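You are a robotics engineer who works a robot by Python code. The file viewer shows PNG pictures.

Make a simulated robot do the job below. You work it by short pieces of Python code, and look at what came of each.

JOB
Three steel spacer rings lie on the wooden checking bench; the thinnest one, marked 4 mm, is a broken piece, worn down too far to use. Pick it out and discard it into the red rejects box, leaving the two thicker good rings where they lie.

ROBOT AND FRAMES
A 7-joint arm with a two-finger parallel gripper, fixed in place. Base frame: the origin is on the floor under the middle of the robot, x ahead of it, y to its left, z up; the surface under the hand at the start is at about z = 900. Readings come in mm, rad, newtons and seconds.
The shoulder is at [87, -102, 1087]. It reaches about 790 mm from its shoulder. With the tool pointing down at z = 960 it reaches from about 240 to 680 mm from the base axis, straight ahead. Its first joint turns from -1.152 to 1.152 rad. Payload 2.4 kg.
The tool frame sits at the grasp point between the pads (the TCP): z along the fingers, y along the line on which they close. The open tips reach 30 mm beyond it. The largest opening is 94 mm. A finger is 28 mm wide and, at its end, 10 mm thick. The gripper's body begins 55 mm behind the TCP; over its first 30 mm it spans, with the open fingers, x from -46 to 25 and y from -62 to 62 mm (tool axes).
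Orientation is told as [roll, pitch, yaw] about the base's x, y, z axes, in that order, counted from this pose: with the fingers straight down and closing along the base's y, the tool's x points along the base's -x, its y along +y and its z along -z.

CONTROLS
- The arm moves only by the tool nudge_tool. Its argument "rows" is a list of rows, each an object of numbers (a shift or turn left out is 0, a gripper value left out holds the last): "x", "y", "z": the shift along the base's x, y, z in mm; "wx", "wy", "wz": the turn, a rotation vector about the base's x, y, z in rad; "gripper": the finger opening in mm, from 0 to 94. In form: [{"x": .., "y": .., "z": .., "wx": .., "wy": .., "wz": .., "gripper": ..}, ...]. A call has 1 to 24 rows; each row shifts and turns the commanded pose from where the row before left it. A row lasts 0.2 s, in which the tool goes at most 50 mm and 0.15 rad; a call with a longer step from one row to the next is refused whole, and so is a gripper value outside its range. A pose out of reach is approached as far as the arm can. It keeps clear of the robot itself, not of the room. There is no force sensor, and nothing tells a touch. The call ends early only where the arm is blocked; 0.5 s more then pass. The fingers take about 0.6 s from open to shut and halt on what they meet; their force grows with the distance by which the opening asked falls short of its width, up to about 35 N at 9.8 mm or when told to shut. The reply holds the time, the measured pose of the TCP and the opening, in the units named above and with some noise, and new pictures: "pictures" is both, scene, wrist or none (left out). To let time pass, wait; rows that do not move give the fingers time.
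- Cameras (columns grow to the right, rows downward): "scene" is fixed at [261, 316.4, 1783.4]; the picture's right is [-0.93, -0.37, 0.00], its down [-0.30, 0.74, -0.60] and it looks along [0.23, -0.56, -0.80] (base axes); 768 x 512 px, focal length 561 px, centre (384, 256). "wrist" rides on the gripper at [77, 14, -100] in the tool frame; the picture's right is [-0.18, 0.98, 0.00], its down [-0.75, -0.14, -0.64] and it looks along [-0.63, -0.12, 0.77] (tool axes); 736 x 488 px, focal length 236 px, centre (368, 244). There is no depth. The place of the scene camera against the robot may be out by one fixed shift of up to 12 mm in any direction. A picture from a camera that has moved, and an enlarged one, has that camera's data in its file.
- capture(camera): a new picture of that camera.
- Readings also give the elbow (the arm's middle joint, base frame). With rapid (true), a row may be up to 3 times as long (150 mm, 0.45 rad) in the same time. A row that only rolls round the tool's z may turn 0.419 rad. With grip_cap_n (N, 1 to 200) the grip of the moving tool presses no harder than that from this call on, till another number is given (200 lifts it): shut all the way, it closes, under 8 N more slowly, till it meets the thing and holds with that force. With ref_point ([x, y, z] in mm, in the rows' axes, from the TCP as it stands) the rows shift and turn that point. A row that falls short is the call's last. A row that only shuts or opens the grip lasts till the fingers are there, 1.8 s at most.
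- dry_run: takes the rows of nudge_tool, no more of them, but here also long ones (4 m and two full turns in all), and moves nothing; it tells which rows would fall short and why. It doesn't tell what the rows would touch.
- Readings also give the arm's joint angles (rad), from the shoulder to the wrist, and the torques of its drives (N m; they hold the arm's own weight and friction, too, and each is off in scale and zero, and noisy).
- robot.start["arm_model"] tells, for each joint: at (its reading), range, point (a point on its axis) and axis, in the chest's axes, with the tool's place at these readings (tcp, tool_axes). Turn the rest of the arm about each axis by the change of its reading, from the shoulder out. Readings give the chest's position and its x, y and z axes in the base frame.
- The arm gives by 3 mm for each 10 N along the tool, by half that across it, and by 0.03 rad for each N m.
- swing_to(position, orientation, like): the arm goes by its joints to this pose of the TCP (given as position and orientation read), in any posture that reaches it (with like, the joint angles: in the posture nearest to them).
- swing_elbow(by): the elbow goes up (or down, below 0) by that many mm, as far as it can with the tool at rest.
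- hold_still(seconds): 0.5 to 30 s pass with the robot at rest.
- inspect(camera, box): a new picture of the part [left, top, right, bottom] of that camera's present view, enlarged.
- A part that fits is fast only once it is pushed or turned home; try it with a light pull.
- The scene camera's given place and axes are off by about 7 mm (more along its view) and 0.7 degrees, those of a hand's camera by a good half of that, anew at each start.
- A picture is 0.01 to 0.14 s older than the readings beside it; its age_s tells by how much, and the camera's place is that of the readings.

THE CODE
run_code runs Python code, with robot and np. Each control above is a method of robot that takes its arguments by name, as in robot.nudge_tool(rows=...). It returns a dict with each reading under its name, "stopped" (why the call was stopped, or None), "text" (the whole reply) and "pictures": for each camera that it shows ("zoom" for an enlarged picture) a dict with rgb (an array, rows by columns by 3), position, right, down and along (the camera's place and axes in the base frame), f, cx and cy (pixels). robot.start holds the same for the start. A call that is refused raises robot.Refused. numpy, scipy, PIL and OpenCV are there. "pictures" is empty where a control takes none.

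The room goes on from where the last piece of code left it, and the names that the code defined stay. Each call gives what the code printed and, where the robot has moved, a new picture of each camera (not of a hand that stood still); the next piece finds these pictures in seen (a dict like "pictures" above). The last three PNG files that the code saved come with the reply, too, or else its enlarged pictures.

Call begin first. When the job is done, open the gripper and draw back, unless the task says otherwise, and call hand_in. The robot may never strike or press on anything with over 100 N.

Request:
begin()

```text
The code runs in /workdir/runs/start0.
time_s: 0.0
position: [256.5, -322.9, 1302.1]
orientation: [0.0, 0.0, 0.0]
width: 93.7
joint angles: [0.867, 0.049, -0.014, 1.351, 0.0, 1.803, -0.916]
joint torques: [0.44, 0.26, -4.73, -3.5, -0.01, 0.01, -0.04]
elbow: [100.5, -119.0, 1414.2]
chest position: [0.2, -0.1, 1120.4]
chest axes: [[1.0, 0.0, 0.0], [0.0, 1.0, 0.0], [0.0, 0.0, 1.0]]
at 0 s; pictures: scene, wrist
```

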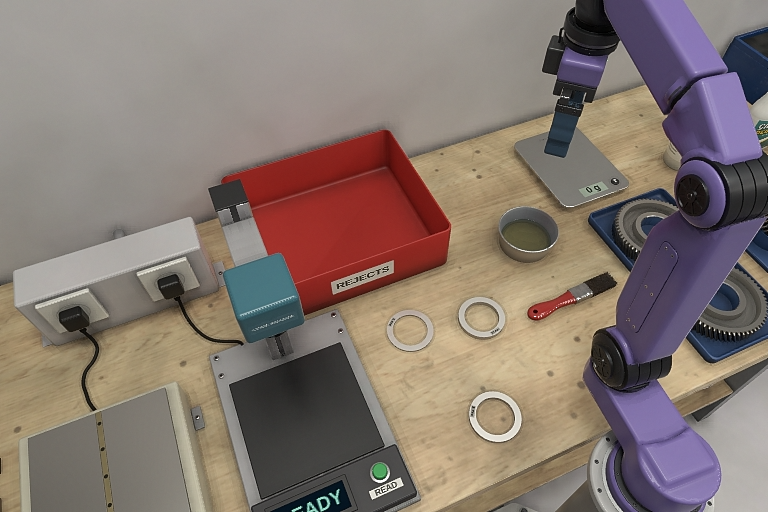

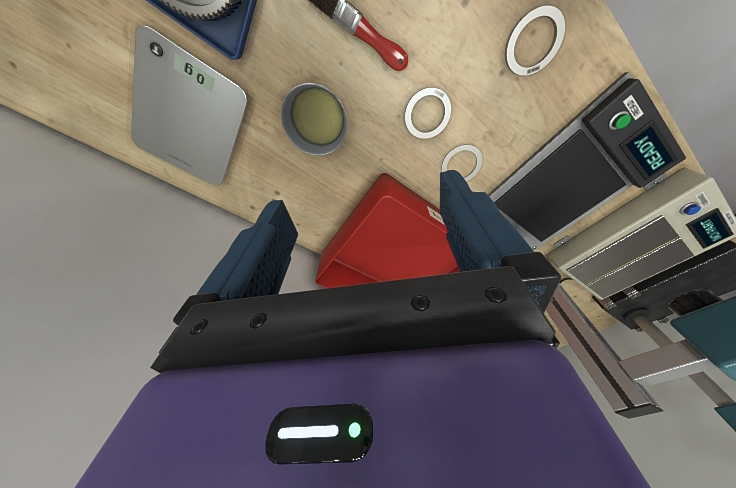

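```python
import pprint
print({k:v for k,v in robot.start.items() if k not in('pictures','text')})
for c,p in robot.start['pictures'].items():
    print(c,{k:v for k,v in p.items() if k!='rgb'})
from PIL import Image
for i,b in enumerate([[370,285,520,385],[440,375,560,455]]):
    r=robot.inspect(camera='scene',box=b)
    print({k:v for k,v in r['pictures']['zoom'].items() if k!='rgb'})
    Image.fromarray(r['pictures']['zoom']['rgb']).save(f'z{i}.png')
```

```text
{'stopped': None, 'time_s': 0.0, 'position': [256.5, -322.9, 1302.1], 'orientation': [0.0, 0.0, 0.0], 'width': 93.7, 'joint angles': [0.867, 0.049, -0.014, 1.351, 0.0, 1.803, -0.916], 'joint torques': [0.44, 0.26, -4.73, -3.5, -0.01, 0.01, -0.04], 'elbow': [100.5, -119.0, 1414.2], 'chest position': [0.2, -0.1, 1120.4], 'chest axes': [[1.0, 0.0, 0.0], [0.0, 1.0, 0.0], [0.0, 0.0, 1.0]], 'arm_model': {'at': [0.86673, 0.04922, -0.01361, 1.35158, 0.0, 1.80362, -0.91612], 'range': [[-1.11701, 1.11701], [-2.25147, 2.25147], [-1.46608, 2.05949], [0.03491, 2.56563], [-2.86234, 2.86234], [-2.00713, 2.00713], [-3.00197, 3.00197]], 'point': [[0.0, 0.0, -113.0], [86.7, -102.1, -33.0], [86.7, -102.1, 0.0], [100.5, -120.0, 291.5], [147.7, -181.5, 337.2], [256.0, -322.6, 379.3], [256.0, -322.6, 316.3]], 'axis': [[0.0, 0.0, -1.0], [0.0, 0.0, -1.0], [0.7931, 0.609, 0.0], [0.7931, 0.609, 0.0], [0.5926, -0.7717, 0.2308], [0.7932, 0.609, -0.0001], [-0.0001, 0.0, -1.0]], 'slides': [False, False, False, False, False, False, False], 'tcp': [256.0, -322.6, 181.3], 'tool_axes': [[-1.0, -0.0001, 0.0001], [-0.0001, 1.0, 0.0], [-0.0001, 0.0, -1.0]]}}
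scene {'position': array([ 261. ,  316.4, 1783.4]), 'right': array([-0.9276, -0.3737,  0.    ]), 'down': array([-0.2982,  0.7403, -0.6026]), 'along': array([ 0.2252, -0.5589, -0.7981]), 'f': 561.0, 'cx': 384.0, 'cy': 256.0, 'age_s': 0.099}
wrist {'position': array([ 178.2, -307.2, 1400.7]), 'right': array([0.1832, 0.9831, 0.0011]), 'down': array([ 0.7536, -0.1411,  0.6421]), 'along': array([ 0.6313, -0.1168, -0.7666]), 'f': 235.8, 'cx': 368.0, 'cy': 244.0, 'age_s': 0.105}
{'position': array([ 261. ,  316.4, 1783.4]), 'right': array([-0.9276, -0.3737,  0.    ]), 'down': array([-0.2982,  0.7403, -0.6026]), 'along': array([ 0.2252, -0.5589, -0.7981]), 'f': 2872.5, 'cx': 71.7, 'cy': -148.5, 'age_s': 0.099}
{'position': array([ 261. ,  316.4, 1783.4]), 'right': array([-0.9276, -0.3737,  0.    ]), 'down': array([-0.2982,  0.7403, -0.6026]), 'along': array([ 0.2252, -0.5589, -0.7981]), 'f': 3590.6, 'cx': -358.4, 'cy': -761.6, 'age_s': 0.099}
at 0 s; pictures: z0.png, z1.png
```

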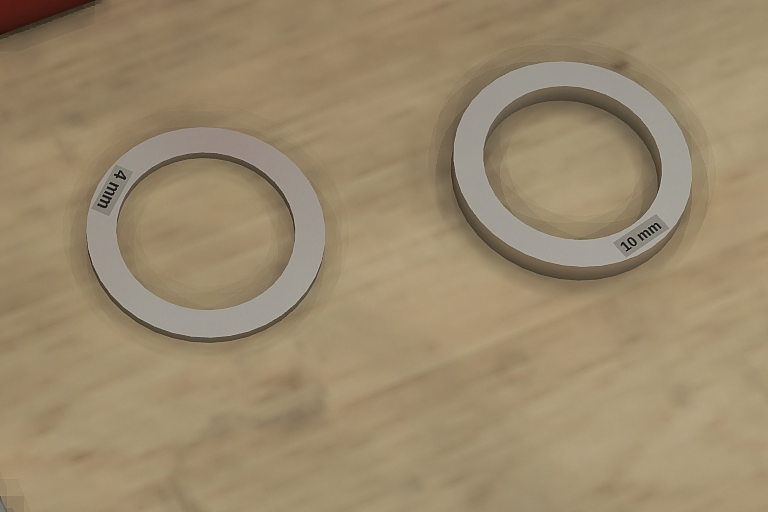

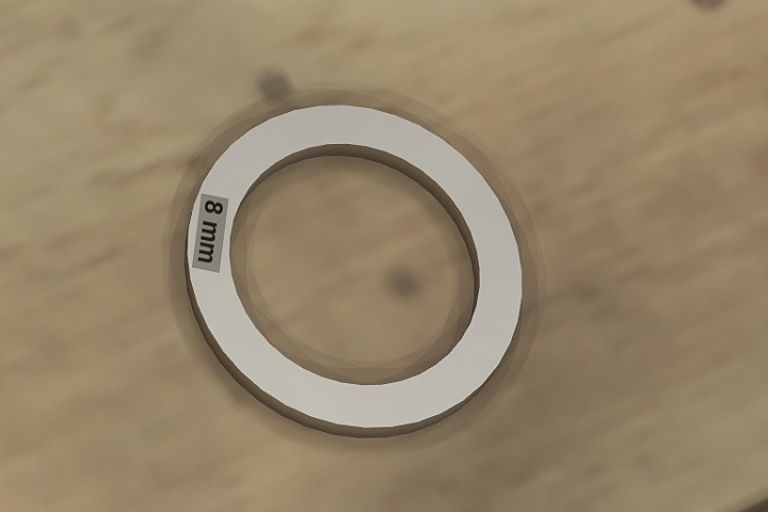

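```python
def ray(p,u,v):
    d=np.array(p['along'])+np.array(p['right'])*(u-p['cx'])/p['f']+np.array(p['down'])*(v-p['cy'])/p['f']
    return np.array(p['position'],float),d/np.linalg.norm(d)
def onz(p,u,v,z):
    o,d=ray(p,u,v); return o+d*(z-o[2])/d[2]
def tri(*rs):
    A=np.zeros((3,3));b=np.zeros(3)
    for o,d in rs:
        M=np.eye(3)-np.outer(d,d);A+=M;b+=M@o
    x=np.linalg.solve(A,b)
    return x,[round(float(np.linalg.norm(np.cross(x-o,d))),1) for o,d in rs]
def proj(p,X):
    d=np.array(X)-p['position'];z=d@p['along']
    return p['cx']+p['f']*(d@p['right'])/z,p['cy']+p['f']*(d@p['down'])/z
np.set_printoptions(precision=1,suppress=True)
S=robot.start['pictures']['scene'];W=robot.start['pictures']['wrist']
for n,s,w in [('4',(410.3,330.3),(462,163)),('10',(481.8,317),(428,113)),('8',(495.5,416.5),(535,39)),('green',(379.5,470),(622,121)),('boxcorner',(450,226),(385,174))]:
    print(n,tri(ray(S,*s),ray(W,*w)),onz(S,*s,904),onz(W,*w,904))
for z in (900,960,980):
    print(z,[onz(S,*q,z) for q in [(450,226),(387,130),(224,176),(447,263),(305,311)]])
print(onz(S,387,330,904),onz(S,433.5,330,904))
r=robot.inspect(camera='scene',box=[180,110,480,380])
Image.fromarray(r['pictures']['zoom']['rgb']).save('z0.png')
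```

```text
4 (array([ 397.4, -151.1,  922.7]), [3.2, 3.2]) [ 403.5 -162.8  904. ] [ 402.4 -144.3  904. ]
10 (array([ 289.2, -219.2,  931.1]), [2.6, 2.6]) [ 292.6 -237.1  904. ] [ 292.9 -213.6  904. ]
8 (array([218.9, -55.6, 925.7]), [2.8, 2.8]) [220.7 -65.4 904. ] [217.9 -43.8 904. ]
green (array([354.1,  98.2, 961.4]), [2.0, 2.0]) [362.7  82.4 904. ] [374.8 151.3 904. ]
boxcorner (array([ 372.1, -315.3, 1013.9]), [22.8, 22.8]) [ 412.6 -421.3  904. ] [ 396.6 -309.3  904. ]
900 [array([ 413.3, -424.6,  900. ]), array([ 643.8, -652.9,  900. ]), array([ 921.3, -375.6,  900. ]), array([ 389.6, -332.3,  900. ]), array([ 597.6, -130.6,  900. ])]
960 [array([ 402.9, -374.3,  960. ]), array([ 617.8, -587. ,  960. ]), array([ 876.4, -328.6,  960. ]), array([ 380.9, -288.3,  960. ]), array([ 574.7, -100.2,  960. ])]
980 [array([ 399.5, -357.5,  980. ]), array([ 609.2, -565.1,  980. ]), array([ 861.5, -313. ,  980. ]), array([ 378. , -273.6,  980. ]), array([567.1, -90.1, 980. ])]
[ 442.3 -147.8  904. ] [ 365.2 -178.8  904. ]
at 0 s; pictures: z0.png
```

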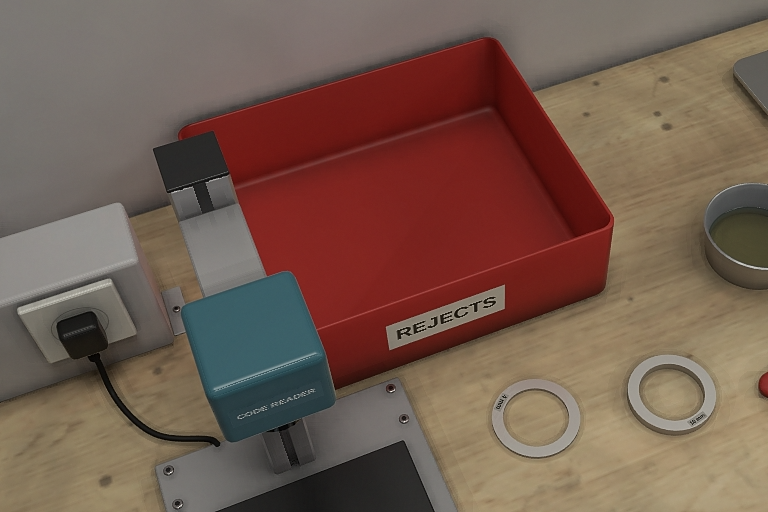

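```python
for n,s,w in [('coltop',(228,195),(643,410)),('boxcorner',(450,226),(385,174)),('boxcorner2',(387,130),(317,280)),('cupc',(528,228),(315,118)),('brushend',(533,314),(402,62)),('scalebtn',(614,181),(156,48)),('plate corner',(335,311),(490,195))]:
    print(n,tri(ray(S,*s),ray(W,*w)))
for z in (1100,1150,1200,1250):
    print(z,[onz(S,*q,z) for q in [(225,272),(282,254),(297,293),(238,315)]])
r=robot.inspect(camera='wrist',box=[436,120,736,440])
Image.fromarray(r['pictures']['zoom']['rgb']).save('z0.png')
```

```text
coltop (array([ 593.1,  -28.6, 1308.2]), [2.4, 2.4])
boxcorner (array([ 372.1, -315.3, 1013.9]), [22.8, 22.8])
boxcorner2 (array([ 586.5, -511.6, 1021.5]), [6.1, 6.1])
cupc (array([ 256.8, -410. ,  973.7]), [6.6, 6.6])
brushend (array([ 208. , -257.9,  933.4]), [1.7, 1.7])
scalebtn (array([ 128.9, -594.7,  977.4]), [2.7, 2.7])
plate corner (array([ 494.2, -103.2,  960.1]), [32.7, 32.7])
1100 [array([ 663. ,  -45.6, 1100. ]), array([ 600.1, -107.4, 1100. ]), array([ 546. ,  -52.4, 1100. ]), array([ 606.3,   11.9, 1100. ])]
1150 [array([ 633.6,  -19.1, 1150. ]), array([ 575.3,  -76.4, 1150. ]), array([ 525.1,  -25.4, 1150. ]), array([ 581. ,   34.2, 1150. ])]
1200 [array([ 604.2,    7.4, 1200. ]), array([ 550.5,  -45.4, 1200. ]), array([ 504.3,    1.6, 1200. ]), array([ 555.8,   56.5, 1200. ])]
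1250 [array([ 574.8,   33.8, 1250. ]), array([ 525.7,  -14.4, 1250. ]), array([ 483.4,   28.6, 1250. ]), array([ 530.5,   78.8, 1250. ])]
at 0 s; pictures: z0.png
```

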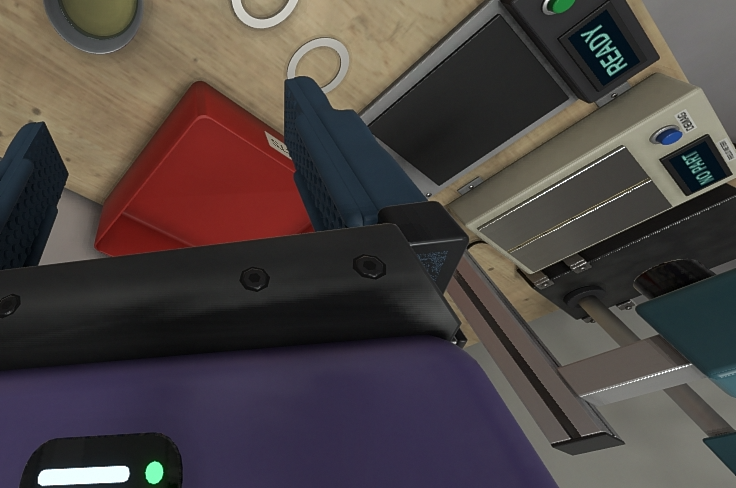

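```python
from scipy.spatial.transform import Rotation as Rot
cur={'p':np.array([256.5,-322.9,1302.1]),'yaw':0.0}
def mv(p=None,yaw=None,g=None,step=30,pics='both',**kw):
    p=cur['p'] if p is None else np.array(p,float)
    yaw=cur['yaw'] if yaw is None else yaw
    d=p-cur['p'];dy=yaw-cur['yaw']
    n=int(max(1,np.ceil(np.linalg.norm(d)/step),np.ceil(abs(dy)/0.12)))
    assert n<=24
    row={'x':d[0]/n,'y':d[1]/n,'z':d[2]/n,'wz':dy/n}
    if g is not None: row['gripper']=g
    r=robot.nudge_tool(rows=[dict(row) for _ in range(n)],pictures=pics,**kw)
    cur['p']=p;cur['yaw']=yaw
    print('pos',r['position'],'ori',r['orientation'],'w',r['width'],'stop',r['stopped'],'tq',r['joint torques'],'elbow',r['elbow'])
    return r
views=[]
r=mv([330,-230,1200]);views.append(r)
r=mv([385,-165,1080]);views.append(r)
Image.fromarray(views[0]['pictures']['wrist']['rgb']).save('a.png')
```

```text
pos [330.5, -231.0, 1199.0] ori [-0.002, 0.0, 0.0] w 93.7 stop None tq [-0.39, -0.02, -4.54, -3.97, 0.08, 0.08, 0.03] elbow [107.6, -74.8, 1412.4]
pos [384.1, -165.1, 1080.3] ori [-0.002, 0.0, 0.0] w 93.7 stop None tq [0.42, 0.22, -5.41, -3.4, 0.09, 0.13, -0.1] elbow [164.9, -77.0, 1408.2]
at 3 s; pictures: scene, wrist, a.png
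```

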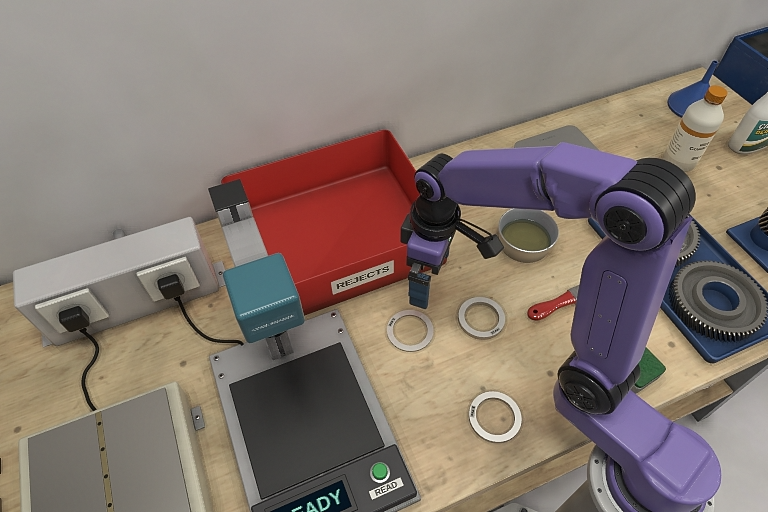

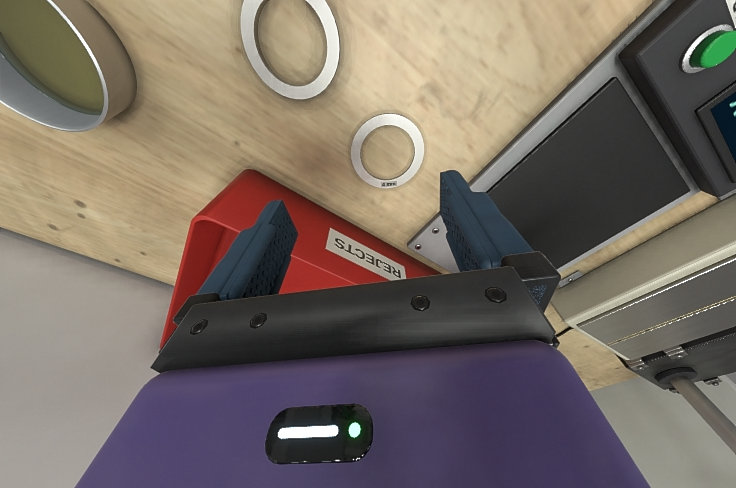

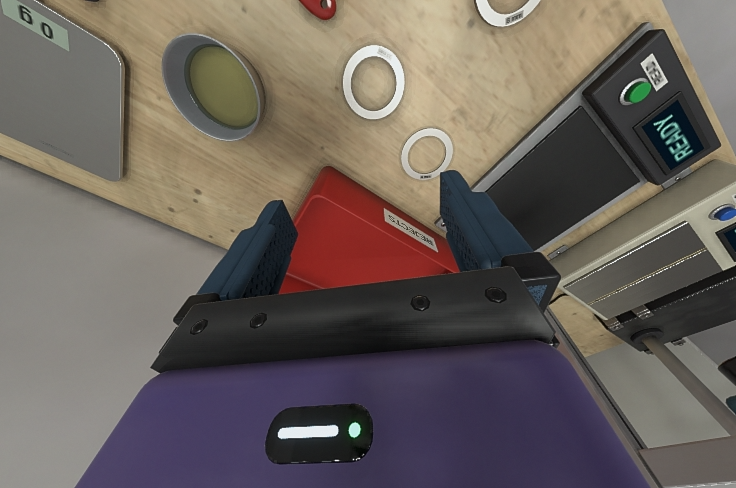

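```python
def zoomring(X,half=60):
    p=robot.capture(camera='wrist')
    w=p['pictures']['wrist']
    pts=np.array([proj(w,np.array(X)+[half*np.cos(a),half*np.sin(a),0]) for a in np.linspace(0,6.28,24)])
    lo=np.maximum(pts.min(0),0);hi=np.minimum(pts.max(0),[736,488])
    z=robot.inspect(camera='wrist',box=[int(lo[0]),int(lo[1]),int(hi[0]),int(hi[1])])
    return dict(w=w,z=z['pictures']['zoom'],pos=np.array(p['position']),ori=np.array(p['orientation']))
Wv=[W,views[0]['pictures']['wrist'],views[1]['pictures']['wrist']]
print(tri(ray(Wv[0],462,163),ray(Wv[1],427,154),ray(Wv[2],387.5,150.5)))
print(tri(ray(Wv[0],428,113),ray(Wv[1],374,82)))
obs=[]
X0=[398,-150,915]
obs.append(zoomring(X0))
Image.fromarray(obs[-1]['z']['rgb']).save('a.png')
print({k:v for k,v in obs[-1]['z'].items() if k!='rgb'},obs[-1]['z']['rgb'].shape)
```

```text
(array([ 399.1, -145.6,  910.7]), [0.9, 2.0, 2.1])
(array([ 291.2, -213.5,  907. ]), [1.1, 1.1])
Traceback (most recent call last):
  File "code5", line 13, in <module>
    obs.append(zoomring(X0))
               ~~~~~~~~^^^^
  File "code5", line 7, in zoomring
    return dict(w=w,z=z['pictures']['zoom'],pos=np.array(p['position']),ori=np.array(p['orientation']))
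                                                         ~^^^^^^^^^^^^
KeyError: 'position'
at 3 s; pictures: 010_zoom.png
```

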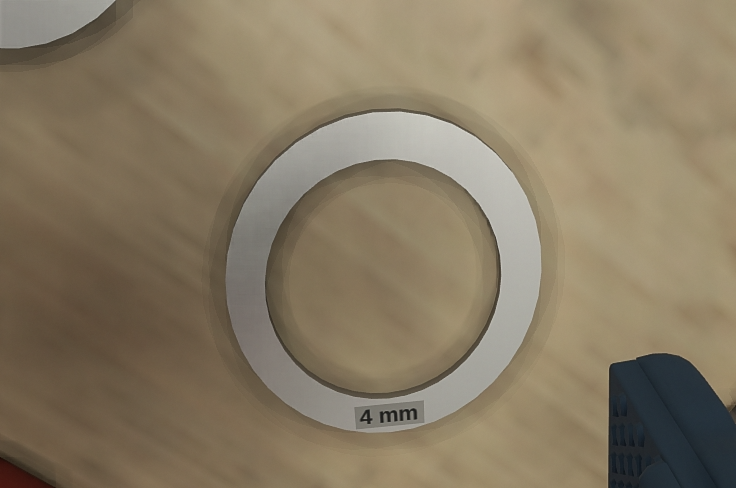

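```python
def zoomring(X,half=58):
    h=robot.hold_still(seconds=0.5)
    p=robot.capture(camera='wrist')
    w=p['pictures']['wrist']
    pts=np.array([proj(w,np.array(X)+[half*np.cos(a),half*np.sin(a),0]) for a in np.linspace(0,6.28,24)])
    lo=np.maximum(pts.min(0),0);hi=np.minimum(pts.max(0),[736,488])
    z=robot.inspect(camera='wrist',box=[int(lo[0]),int(lo[1]),int(hi[0]),int(hi[1])])
    return dict(w=w,z=z['pictures']['zoom'],pos=np.array(h['position']),ori=np.array(h['orientation']))
obs=[]
X0=[399,-146,908]
obs.append(zoomring(X0))
for p,yw in [([385,-215,1080],0),([420,-160,1080],0),([380,-110,1080],0),([395,-150,1080],-0.7),([398,-148,1010],-0.7),([398,-148,1010],0)]:
    mv(p,yw,pics='none');obs.append(zoomring(X0))
def sheet(ims,n=3,w=490):
    ims=[Image.fromarray(i) for i in ims]
    h=max(int(i.height*w/i.width) for i in ims)
    out=Image.new('RGB',(n*w,h*int(np.ceil(len(ims)/n))))
    for k,i in enumerate(ims): out.paste(i.resize((w,int(i.height*w/i.width))),(k%n*w,k//n*h))
    return out
sheet([o['z']['rgb'] for o in obs]).save('a.png')
```

```text
pos [383.4, -214.5, 1080.8] ori [0.002, 0.0, 0.002] w 93.7 stop None tq [-0.01, 0.33, -5.89, -3.04, -0.11, -0.04, 0.02] elbow [173.7, -99.1, 1403.6]
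pos [419.0, -158.5, 1078.5] ori [-0.002, 0.0, 0.0] w 93.7 stop None tq [0.66, 0.03, -5.65, -3.03, 0.11, -0.05, -0.08] elbow [198.8, -76.8, 1402.8]
pos [378.2, -109.5, 1078.5] ori [-0.002, 0.0, 0.0] w 93.7 stop None tq [-0.44, 0.07, -4.74, -2.99, 0.09, 0.12, 0.02] elbow [147.9, -49.4, 1410.8]
pos [393.6, -150.0, 1079.5] ori [0.005, 0.004, -0.703] w 93.7 stop None tq [-0.34, 0.62, -5.31, -3.42, 0.02, 0.03, 0.02] elbow [176.3, -58.3, 1410.8]
pos [396.5, -147.3, 1009.2] ori [0.003, 0.004, -0.701] w 93.7 stop None tq [-0.32, 0.09, -6.22, -2.45, 0.0, -0.07, 0.01] elbow [218.4, -73.7, 1397.1]
pos [396.9, -147.7, 1008.7] ori [0.003, 0.003, -0.002] w 93.7 stop None tq [0.33, -0.09, -5.71, -2.8, 0.0, -0.02, -0.04] elbow [214.5, -82.4, 1397.9]
at 14 s; pictures: scene, wrist, a.png
```

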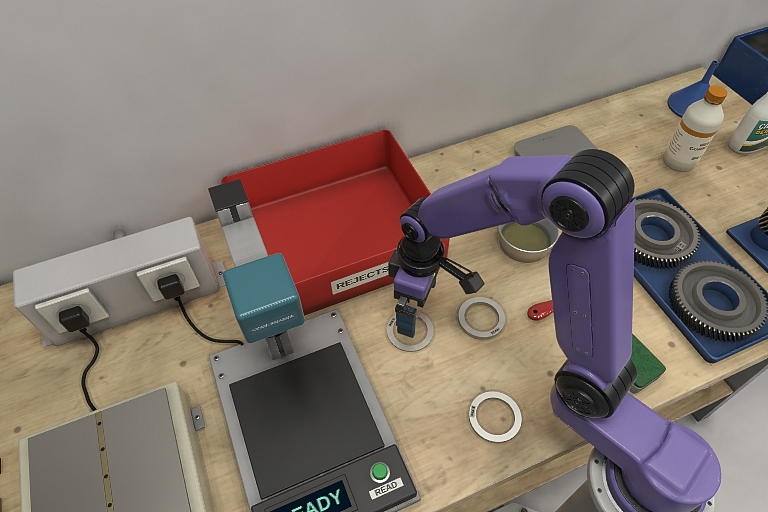

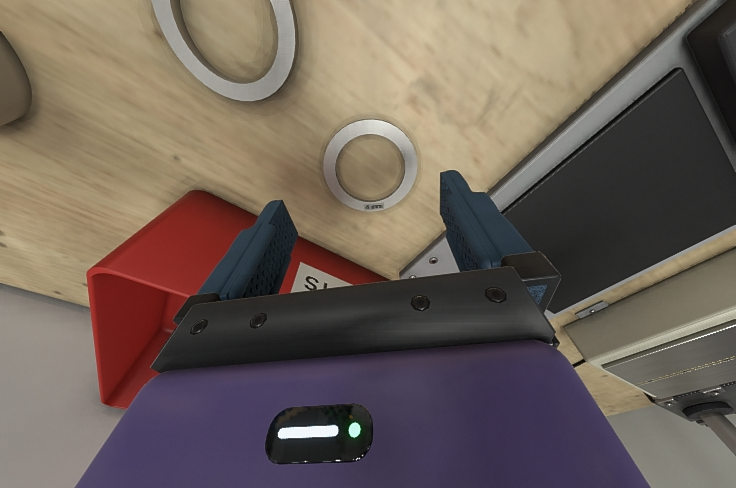

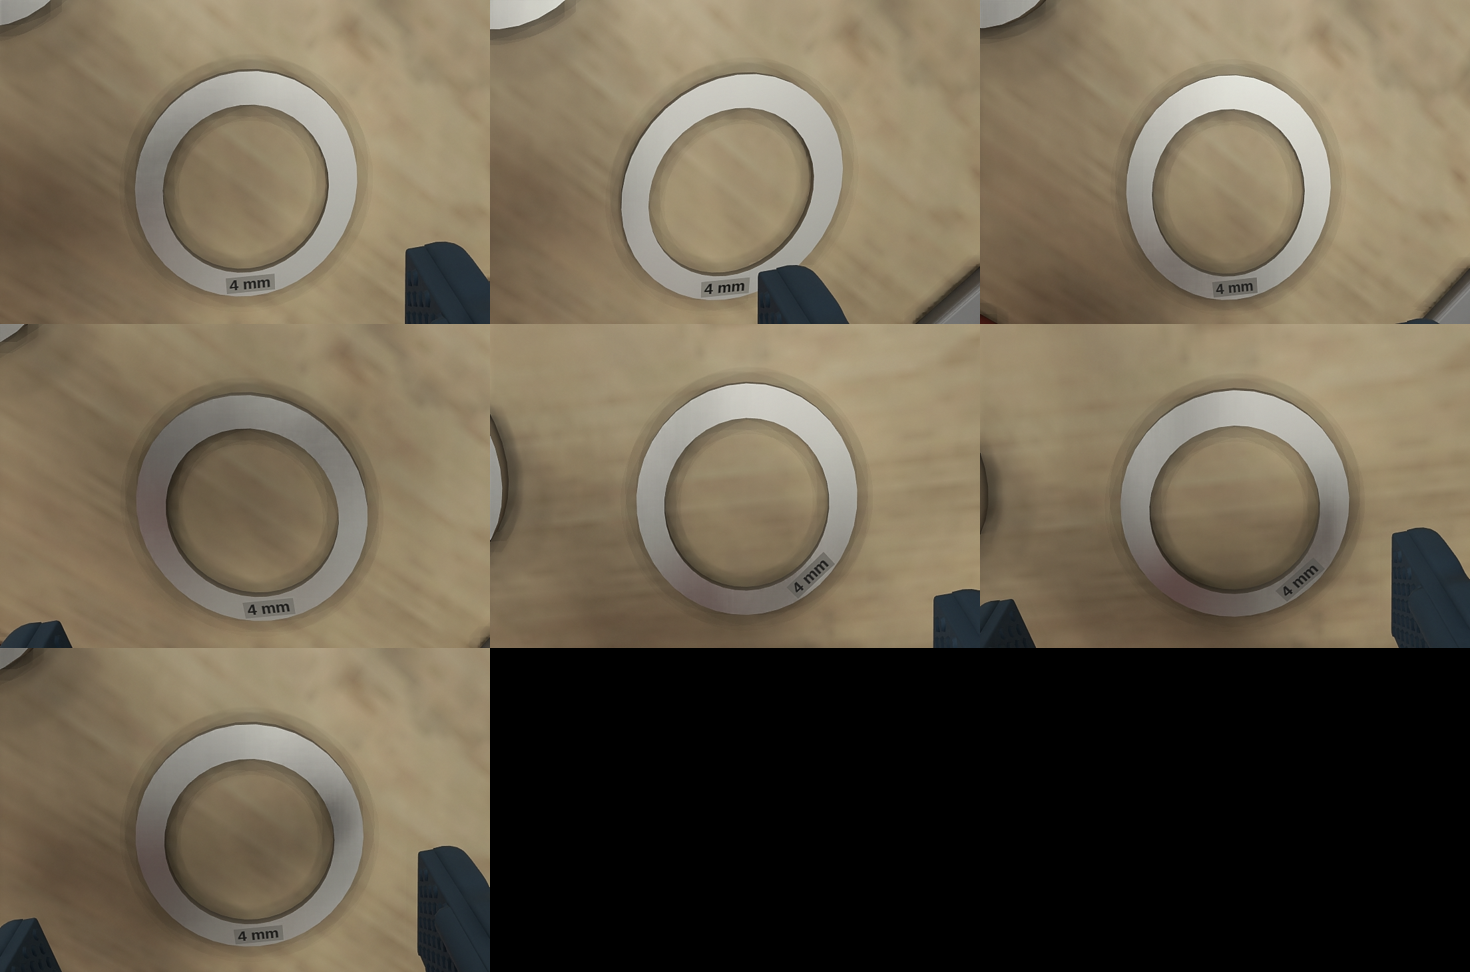

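```python
import cv2
from scipy import ndimage as ndi
from scipy.optimize import least_squares
def edges(z,X0):
    im=cv2.GaussianBlur(z['rgb'].astype(np.float32),(0,0),1.0)
    m=(im[...,2]/(im[...,0]+1)>0.84)&(im[...,0]>60)&(im[...,2]/(im[...,0]+1)<1.15)
    lab,n=ndi.label(m);sz=ndi.sum(m,lab,range(1,n+1));m=lab==(1+np.argmax(sz))
    cs,h=cv2.findContours(m.astype(np.uint8),cv2.RETR_CCOMP,cv2.CHAIN_APPROX_NONE)
    cs=sorted(cs,key=lambda c:-len(c))[:2]
    pts=np.vstack([c[:,0,:] for c in cs]).astype(float)[::6]+0.5
    return pts
vis=[]
for o in obs:
    o['pts']=edges(o['z'],X0)
    v=o['z']['rgb'].copy()
    for u in o['pts']: cv2.circle(v,(int(u[0]),int(u[1])),2,(255,0,0),-1)
    vis.append(v)
sheet(vis).save('a.png')
def camcorr(z,dt,dr):
    R=np.array([z['right'],z['down'],z['along']]).T
    R2=R@Rot.from_rotvec(dr).as_matrix()
    q=dict(z);q['position']=np.array(z['position'])+R@dt
    q['right'],q['down'],q['along']=R2.T
    return q
def back(z,pts,h):
    d=z['along'][None]+np.outer((pts[:,0]-z['cx'])/z['f'],z['right'])+np.outer((pts[:,1]-z['cy'])/z['f'],z['down'])
    return z['position']+d*((h-z['position'][2])/d[:,2])[:,None]
def res(x,use):
    out=[]
    for o in use:
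        P=back(camcorr(o['z'],x[5:8],x[8:11]),o['pts'],x[2])
        r=np.hypot(P[:,0]-x[0],P[:,1]-x[1])
        out.append(np.where(r>(x[3]+x[4])/2,r-x[3],r-x[4])/np.sqrt(len(r))*4)
    return np.concatenate(out+[x[5:8]/3*0.3,x[8:11]/0.005*0.3])
f=least_squares(res,[399,-146,908,39,29,0,0,0,0,0,0],args=(obs,),loss='soft_l1',f_scale=0.3,x_scale=[1]*8+[0.002]*3)
np.set_printoptions(precision=3);print(f.x,f.cost)
for o in obs:
  for zz in (o['z'],camcorr(o['z'],f.x[5:8],f.x[8:11])):
    P=back(zz,o['pts'],f.x[2])
    def rr(y):
        r=np.hypot(P[:,0]-y[0],P[:,1]-y[1]);return np.where(r>(y[2]+y[3])/2,r-y[2],r-y[3])
    g=least_squares(rr,[399,-146,39,29],loss='soft_l1',f_scale=0.3);print(g.x,np.median(abs(g.fun)).round(2),end=' | ')
  print()
```

```text
[ 405.458 -144.175  905.268   41.748   31.58     2.881    1.675   -0.667
   -0.001   -0.      -0.008] 24.9859286310077
[ 403.019 -146.331   41.46    31.19 ] 0.09 | [ 404.893 -144.483   41.694   31.365] 0.09 | 
[ 404.073 -146.378   41.756   31.401] 0.08 | [ 405.573 -144.299   41.934   31.533] 0.07 | 
[ 403.894 -145.423   41.565   31.184] 0.09 | [ 405.619 -143.809   41.808   31.365] 0.09 | 
[ 403.475 -145.976   41.517   31.417] 0.12 | [ 405.819 -144.458   41.814   31.644] 0.12 | 
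[ 403.132 -143.828   41.644   31.41 ] 0.12 | [ 405.652 -143.73    41.886   31.592] 0.12 | 
[ 402.428 -144.859   41.419   31.302] 0.13 | [ 405.272 -144.628   41.74    31.543] 0.14 | 
[ 403.282 -145.799   41.394   31.318] 0.13 | [ 405.403 -143.815   41.73    31.576] 0.14 |
at 14 s; pictures: a.png
```

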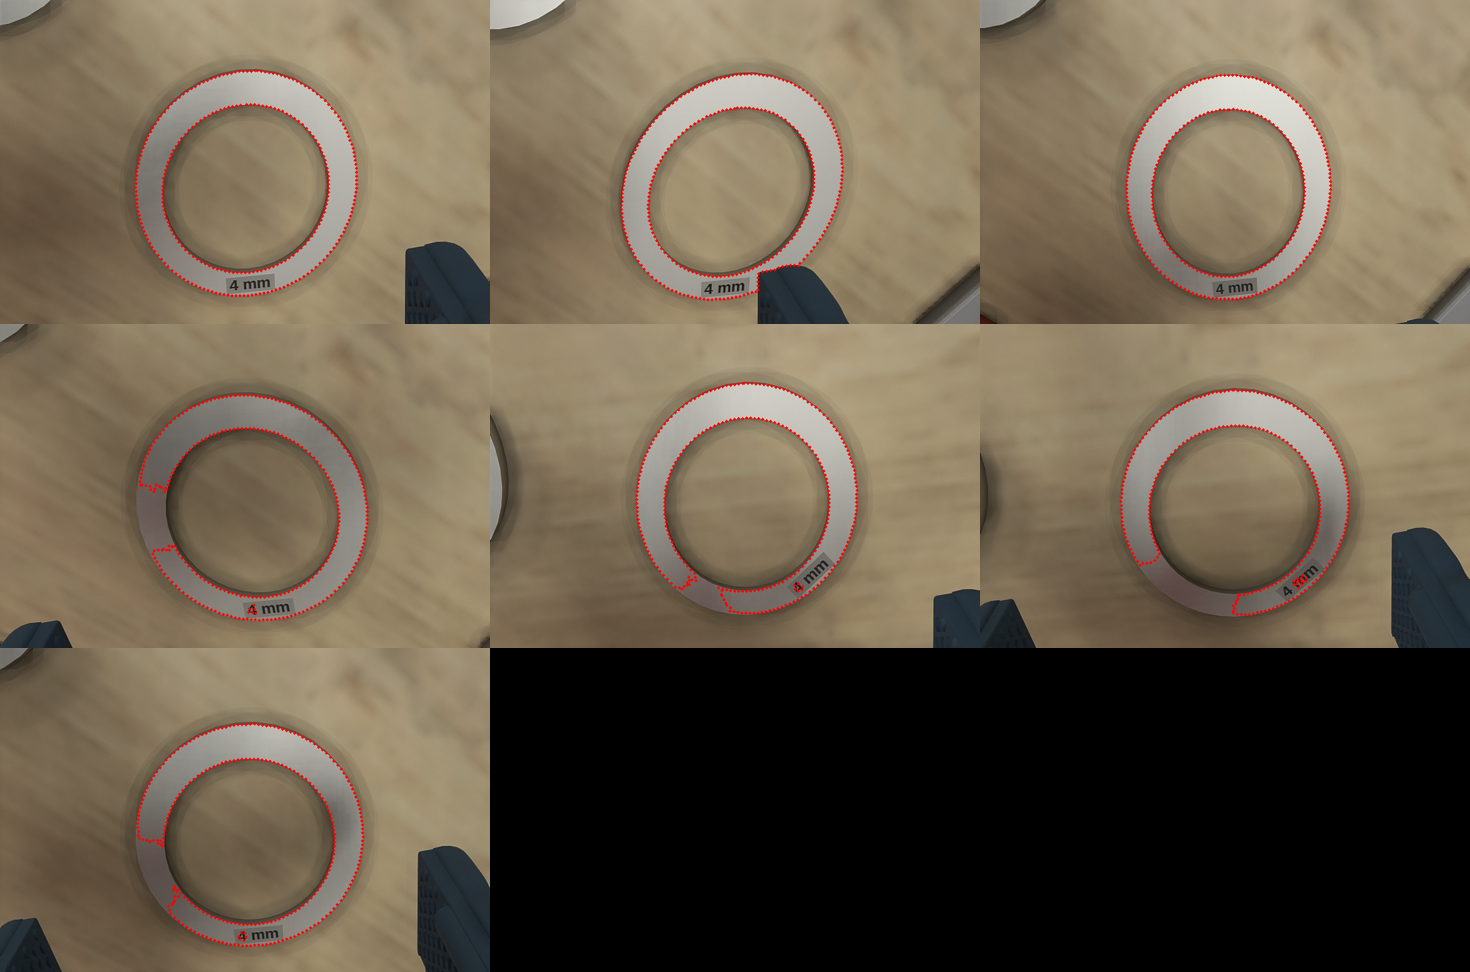

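```python
np.set_printoptions(precision=1)
cc=lambda z:camcorr(z,f.x[5:8],f.x[8:11])
w6=cc(obs[6]['w']);w0=cc(views[1]['pictures']['wrist']);wa=cc(views[0]['pictures']['wrist']);ws=cc(W)
print('rim corner near',tri(ray(w6,89,270),ray(w0,193,218),ray(wa,311,197)))
print('rim corner far',tri(ray(w6,101,404),ray(ws,316,282)))
print('bottom corner',tri(ray(w6,195,189),ray(w0,247,169),ray(wa,327,166),ray(ws,385,173)))
print('box bottom edge',onz(w6,195,189,901),onz(w6,400,281,901),onz(w6,300,236,901))
print('plate',onz(w6,400,273,908),onz(w6,520,160,908),onz(w6,690,5,908))
for z in (985,1000,1015):
    print(z,[onz(S,*q,z) for q in [(450,226),(387,130),(224,176),(305,282)]])
print(proj(S,[405.4,-144.2,905]))
sheet([obs[5]['w']['rgb'],obs[4]['w']['rgb']],2,736).save('a.png')
```

```text
rim corner near (array([ 393.7, -318.3, 1009.4]), [0.6, 1.3, 1.8])
rim corner far (array([ 593.4, -512.3, 1015.8]), [2.5, 2.5])
bottom corner (array([ 392. , -308.1,  910.3]), [2.0, 1.9, 1.1, 1.6])
box bottom edge [ 393.9 -314.   901. ] [ 562.5 -132.   901. ] [ 466.9 -234.9  901. ]
plate [ 539.5 -130.4  908. ] [417.7 -15.7 908. ] [337.2  63.9 908. ]
985 [array([ 398.6, -353.3,  985. ]), array([ 607. , -559.6,  985. ]), array([ 857.7, -309. ,  985. ]), array([ 591.6, -139.8,  985. ])]
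1000 [array([ 396. , -340.8, 1000. ]), array([ 600.5, -543.1, 1000. ]), array([ 846.5, -297.3, 1000. ]), array([ 585.4, -131.2, 1000. ])]
1015 [array([ 393.5, -328.2, 1015. ]), array([ 594. , -526.7, 1015. ]), array([ 835.3, -285.5, 1015. ]), array([ 579.1, -122.6, 1015. ])]
(np.float64(405.61395920719457), np.float64(338.2432161856509))
at 14 s; pictures: a.png
```

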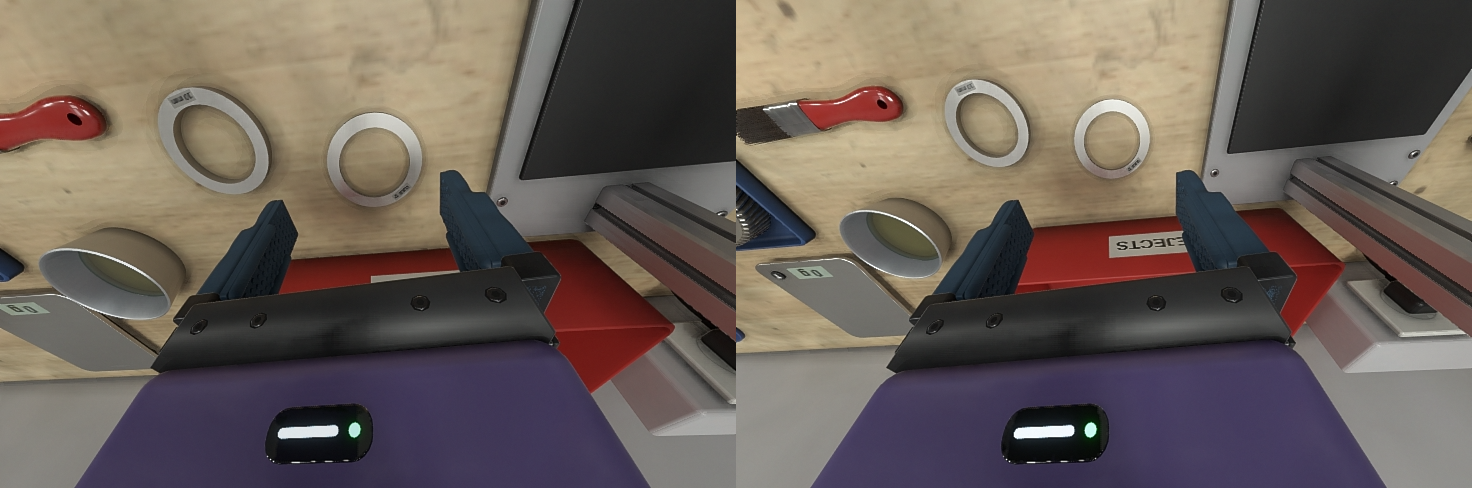

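```python
mv([406,-144.3,990],-0.45,g=94,pics='none')
r=mv([406,-144.3,952],step=10,pics='none')
o=zoomring([405.4,-144.2,905],half=70);obs.append(o);print(o['pos'],o['ori'])
Image.fromarray(o['z']['rgb']).save('a.png')
r=robot.inspect(camera='scene',box=[350,280,470,360])
Image.fromarray(r['pictures']['zoom']['rgb']).save('b.png')
```

```text
pos [403.3, -144.6, 990.8] ori [-0.002, -0.002, -0.446] w 93.7 stop None tq [0.58, 0.24, -5.94, -2.75, 0.1, 0.08, -0.08] elbow [236.5, -79.0, 1387.9]
pos [405.9, -144.6, 950.5] ori [-0.001, -0.001, -0.446] w 93.7 stop None tq [0.16, 0.31, -6.64, -1.77, 0.01, -0.08, -0.03] elbow [265.5, -90.6, 1370.7]
[ 405.8 -144.4  950.2] [-0.  -0.  -0.4]
at 17 s; pictures: scene, wrist, a.png, b.png
```

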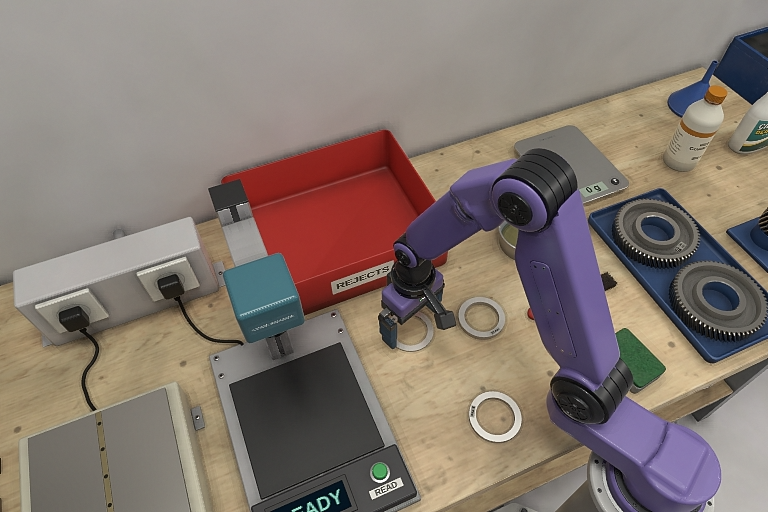

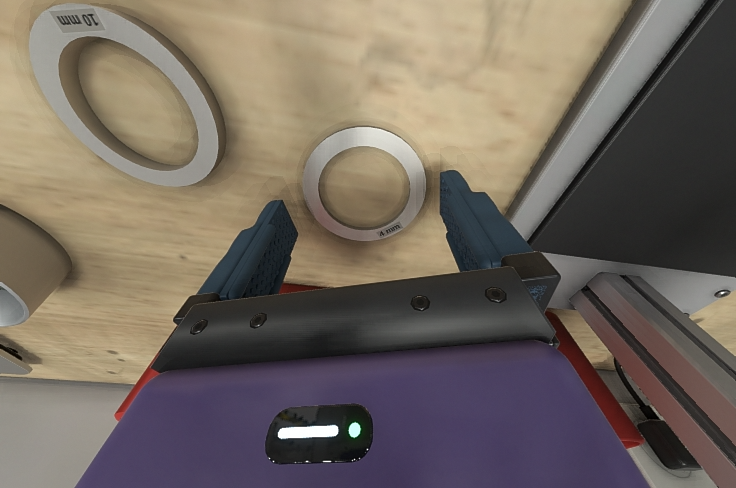

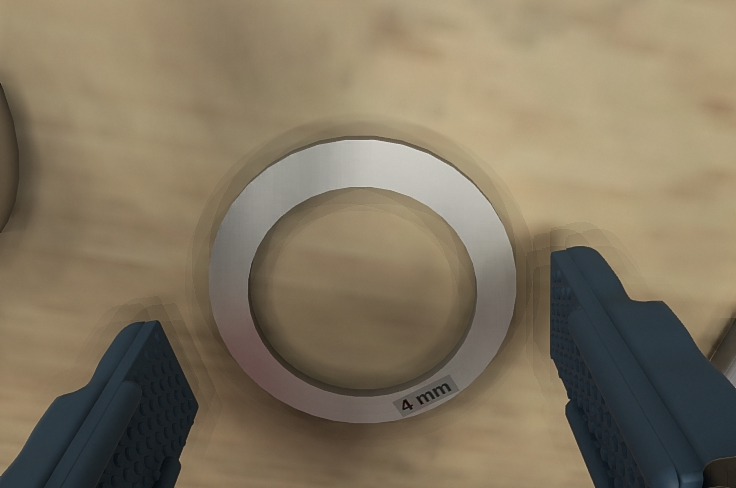

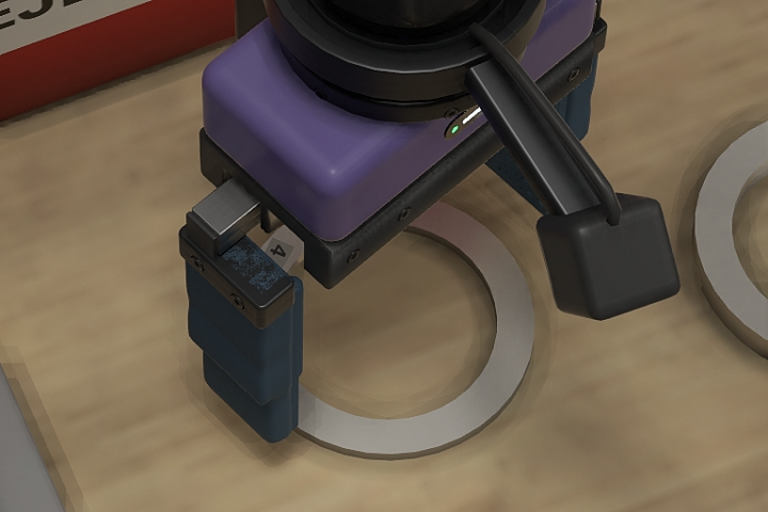

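```python
o['pts']=edges(o['z'],X0)
f=least_squares(res,f.x,args=(obs,),loss='soft_l1',f_scale=0.3,x_scale=[1]*8+[0.002]*3)
np.set_printoptions(precision=3);print(f.x);np.set_printoptions(precision=1)
Rz=Rot.from_euler('xyz',o['ori']).as_matrix()
for h in (-30,-27):
    P=back(cc(o['z']),np.array([[158,320],[198,407],[551,252],[551,355]],float),o['pos'][2]+h)
    print((P-o['pos'])@Rz)
print('ring in tool',(f.x[:3]-o['pos'])@Rz)
r=mv([406,-144.3,940],step=4,pics='none')
o=zoomring([405.4,-144.2,905],half=70);print(o['pos'],o['ori'])
Image.fromarray(o['z']['rgb']).save('a.png')
```

```text
[ 405.443 -144.115  903.049   41.696   31.6      2.311    1.764    1.637
    0.005    0.002   -0.007]
[[-14.4 -48.7 -30. ]
 [ 13.3 -48.8 -30.1]
 [-15.   47.4 -29.9]
 [ 13.3  47.8 -30. ]]
[[-15.8 -47.2 -27. ]
 [ 11.3 -47.3 -27.1]
 [-16.4  46.7 -26.9]
 [ 11.3  47.1 -27. ]]
ring in tool [ -0.5   0.2 -47.2]
pos [405.5, -144.1, 939.7] ori [-0.002, 0.001, -0.445] w 93.7 stop None tq [0.08, 0.13, -6.62, -1.75, 0.0, -0.05, -0.03] elbow [272.3, -96.0, 1371.4]
[ 405.5 -144.1  939.8] [-0.   0.  -0.4]
at 18 s; pictures: scene, wrist, a.png
```

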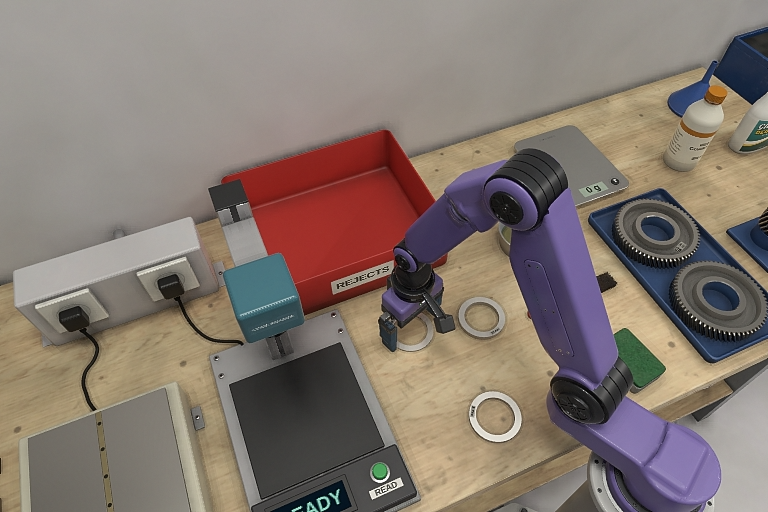

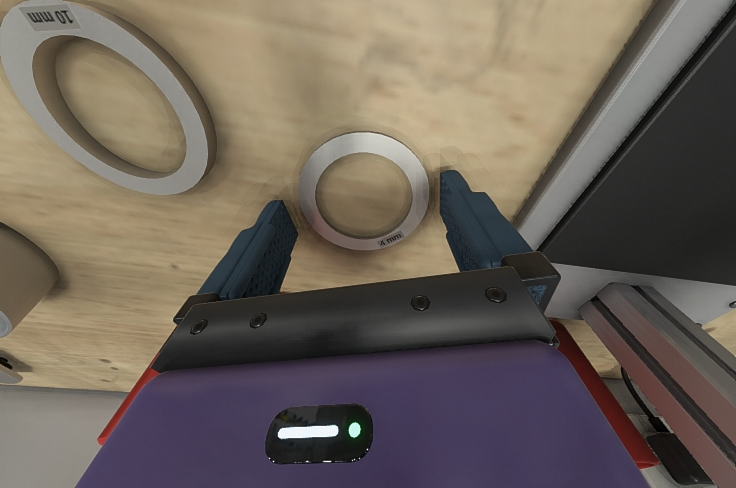

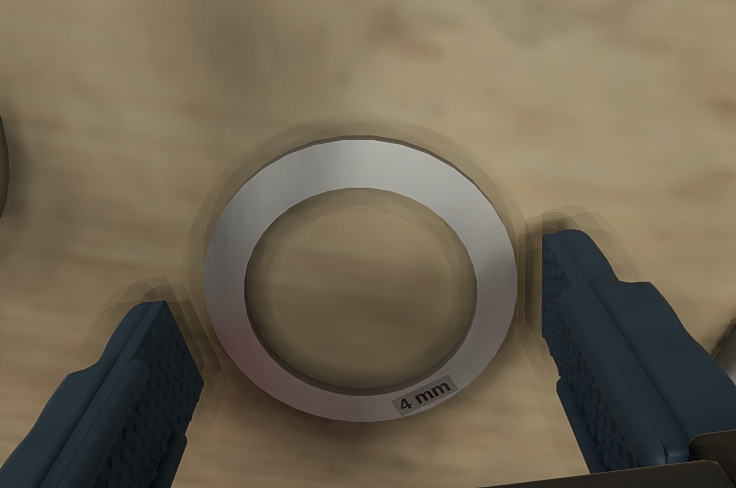

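```python
for z in (936,934,932.5,931,930):
    r=mv([406,-144.3,z],step=4,pics='none')
    h=robot.hold_still(seconds=0.5);print('   cmd',z,h['position'],h['orientation'],h['joint torques'])
    if h['position'][2]-z>0.9: break
o=zoomring([405.4,-144.2,905],half=70);print(o['pos'],o['ori'])
Image.fromarray(o['z']['rgb']).save('a.png')
r=robot.inspect(camera='scene',box=[365,310,440,360])
Image.fromarray(r['pictures']['zoom']['rgb']).save('b.png')
```

```text
pos [405.4, -145.2, 936.0] ori [-0.002, 0.0, -0.445] w 93.7 stop None tq [0.05, 0.1, -6.97, -1.99, 0.03, 0.11, -0.03] elbow [275.5, -95.0, 1361.8]
   cmd 936 [405.4, -145.2, 936.1] [-0.002, 0.0, -0.445] [0.21, 0.05, -6.82, -1.97, 0.0, 0.04, -0.03]
pos [404.9, -145.2, 933.3] ori [-0.002, 0.0, -0.445] w 93.7 stop None tq [0.04, 0.11, -6.87, -1.84, -0.01, -0.02, -0.02] elbow [279.4, -96.3, 1366.9]
   cmd 934 [404.9, -145.2, 933.5] [-0.002, 0.0, -0.445] [0.03, 0.0, -6.96, -1.9, 0.02, 0.01, -0.01]
pos [405.5, -144.5, 931.6] ori [-0.002, 0.001, -0.445] w 93.7 stop None tq [-0.15, 0.03, -7.06, -1.74, -0.04, -0.05, -0.01] elbow [277.1, -97.2, 1364.1]
   cmd 932.5 [405.6, -144.5, 931.7] [-0.002, 0.0, -0.445] [0.12, 0.2, -6.97, -1.9, 0.02, 0.02, -0.05]
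pos [405.3, -144.6, 931.0] ori [-0.002, 0.0, -0.445] w 93.7 stop None tq [0.13, 0.15, -6.91, -1.99, -0.01, -0.05, -0.02] elbow [283.6, -97.2, 1361.7]
   cmd 931 [405.3, -144.6, 931.1] [-0.002, 0.0, -0.445] [0.12, 0.13, -6.78, -1.95, 0.0, 0.02, -0.06]
pos [404.6, -143.6, 930.5] ori [-0.002, 0.001, -0.445] w 93.6 stop None tq [0.49, -0.17, -6.19, -1.64, 0.05, -0.15, -0.03] elbow [283.6, -97.2, 1361.7]
   cmd 930 [404.6, -143.6, 930.5] [-0.002, 0.001, -0.445] [-0.1, -0.01, -6.37, -1.65, 0.04, 0.04, -0.07]
[ 404.7 -143.5  930.5] [-0.   0.  -0.4]
at 24 s; pictures: scene, wrist, a.png, b.png
```

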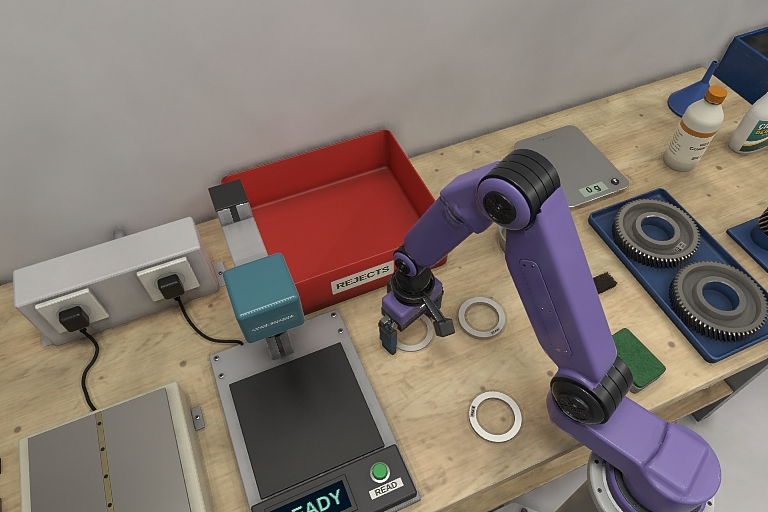

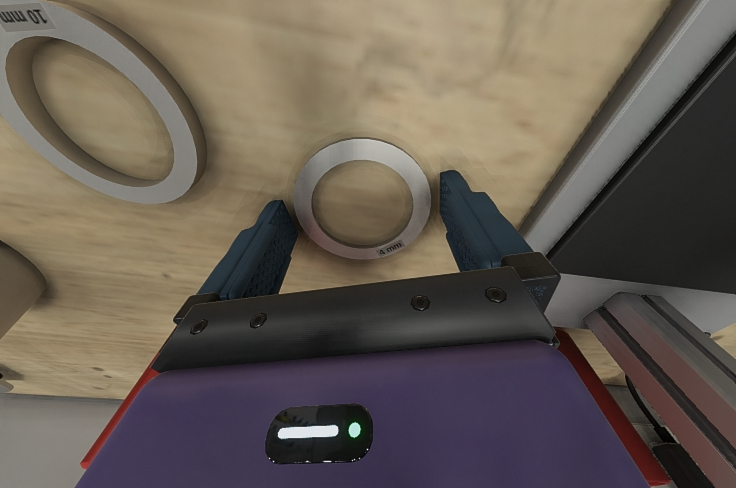

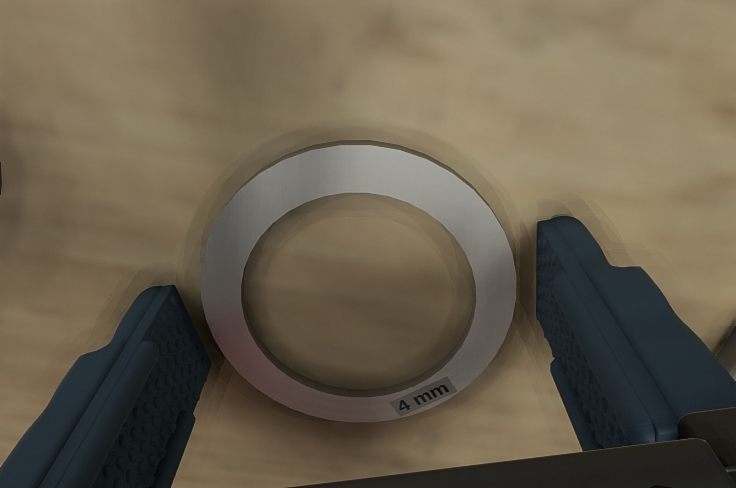

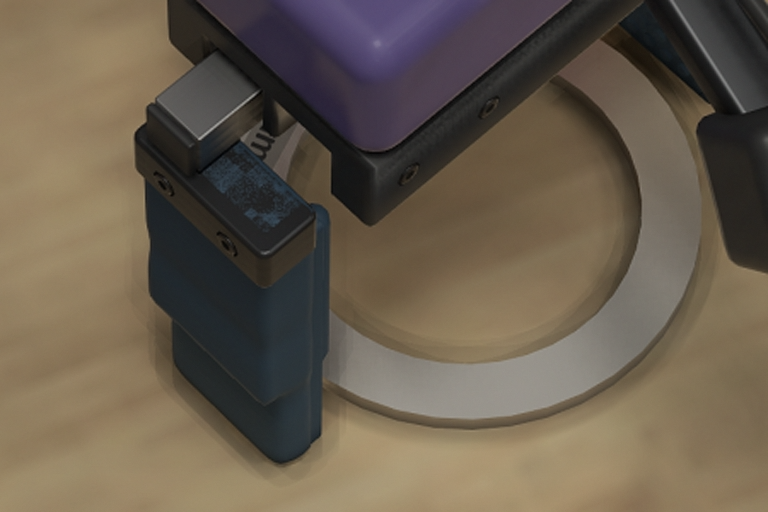

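```python
r=mv([406,-144.3,930.8],pics='none')
r=robot.nudge_tool(rows=[{'gripper':88},{'gripper':84},{'gripper':80},{'gripper':74},{'gripper':68},{},{},{}],pictures='none',grip_cap_n=30)
h=robot.hold_still(seconds=0.7);print(h['text'])
o=zoomring([405.4,-144.2,905],half=70)
Image.fromarray(o['z']['rgb']).save('a.png')
r=robot.inspect(camera='scene',box=[365,310,440,360])
Image.fromarray(r['pictures']['zoom']['rgb']).save('b.png')
```

```text
pos [404.6, -143.5, 930.5] ori [0.001, -0.001, -0.446] w 93.7 stop None tq [-0.45, 0.18, -7.21, -1.92, -0.08, 0.1, 0.03] elbow [283.6, -97.2, 1361.7]
time_s: 26.5
position: [404.5, -143.4, 930.5]
orientation: [-0.001, 0.001, -0.452]
width: 82.6
joint angles: [0.305, 0.052, 0.499, 2.224, 0.0, 0.419, 0.094]
joint torques: [0.12, 0.07, -6.93, -1.92, -0.08, 0.1, 0.01]
elbow: [283.6, -97.2, 1361.7]
chest position: [0.2, -0.1, 1120.4]
chest axes: [[1.0, 0.0, 0.0], [0.0, 1.0, 0.0], [0.0, 0.0, 1.0]]
at 27 s; pictures: scene, wrist, a.png, b.png
```

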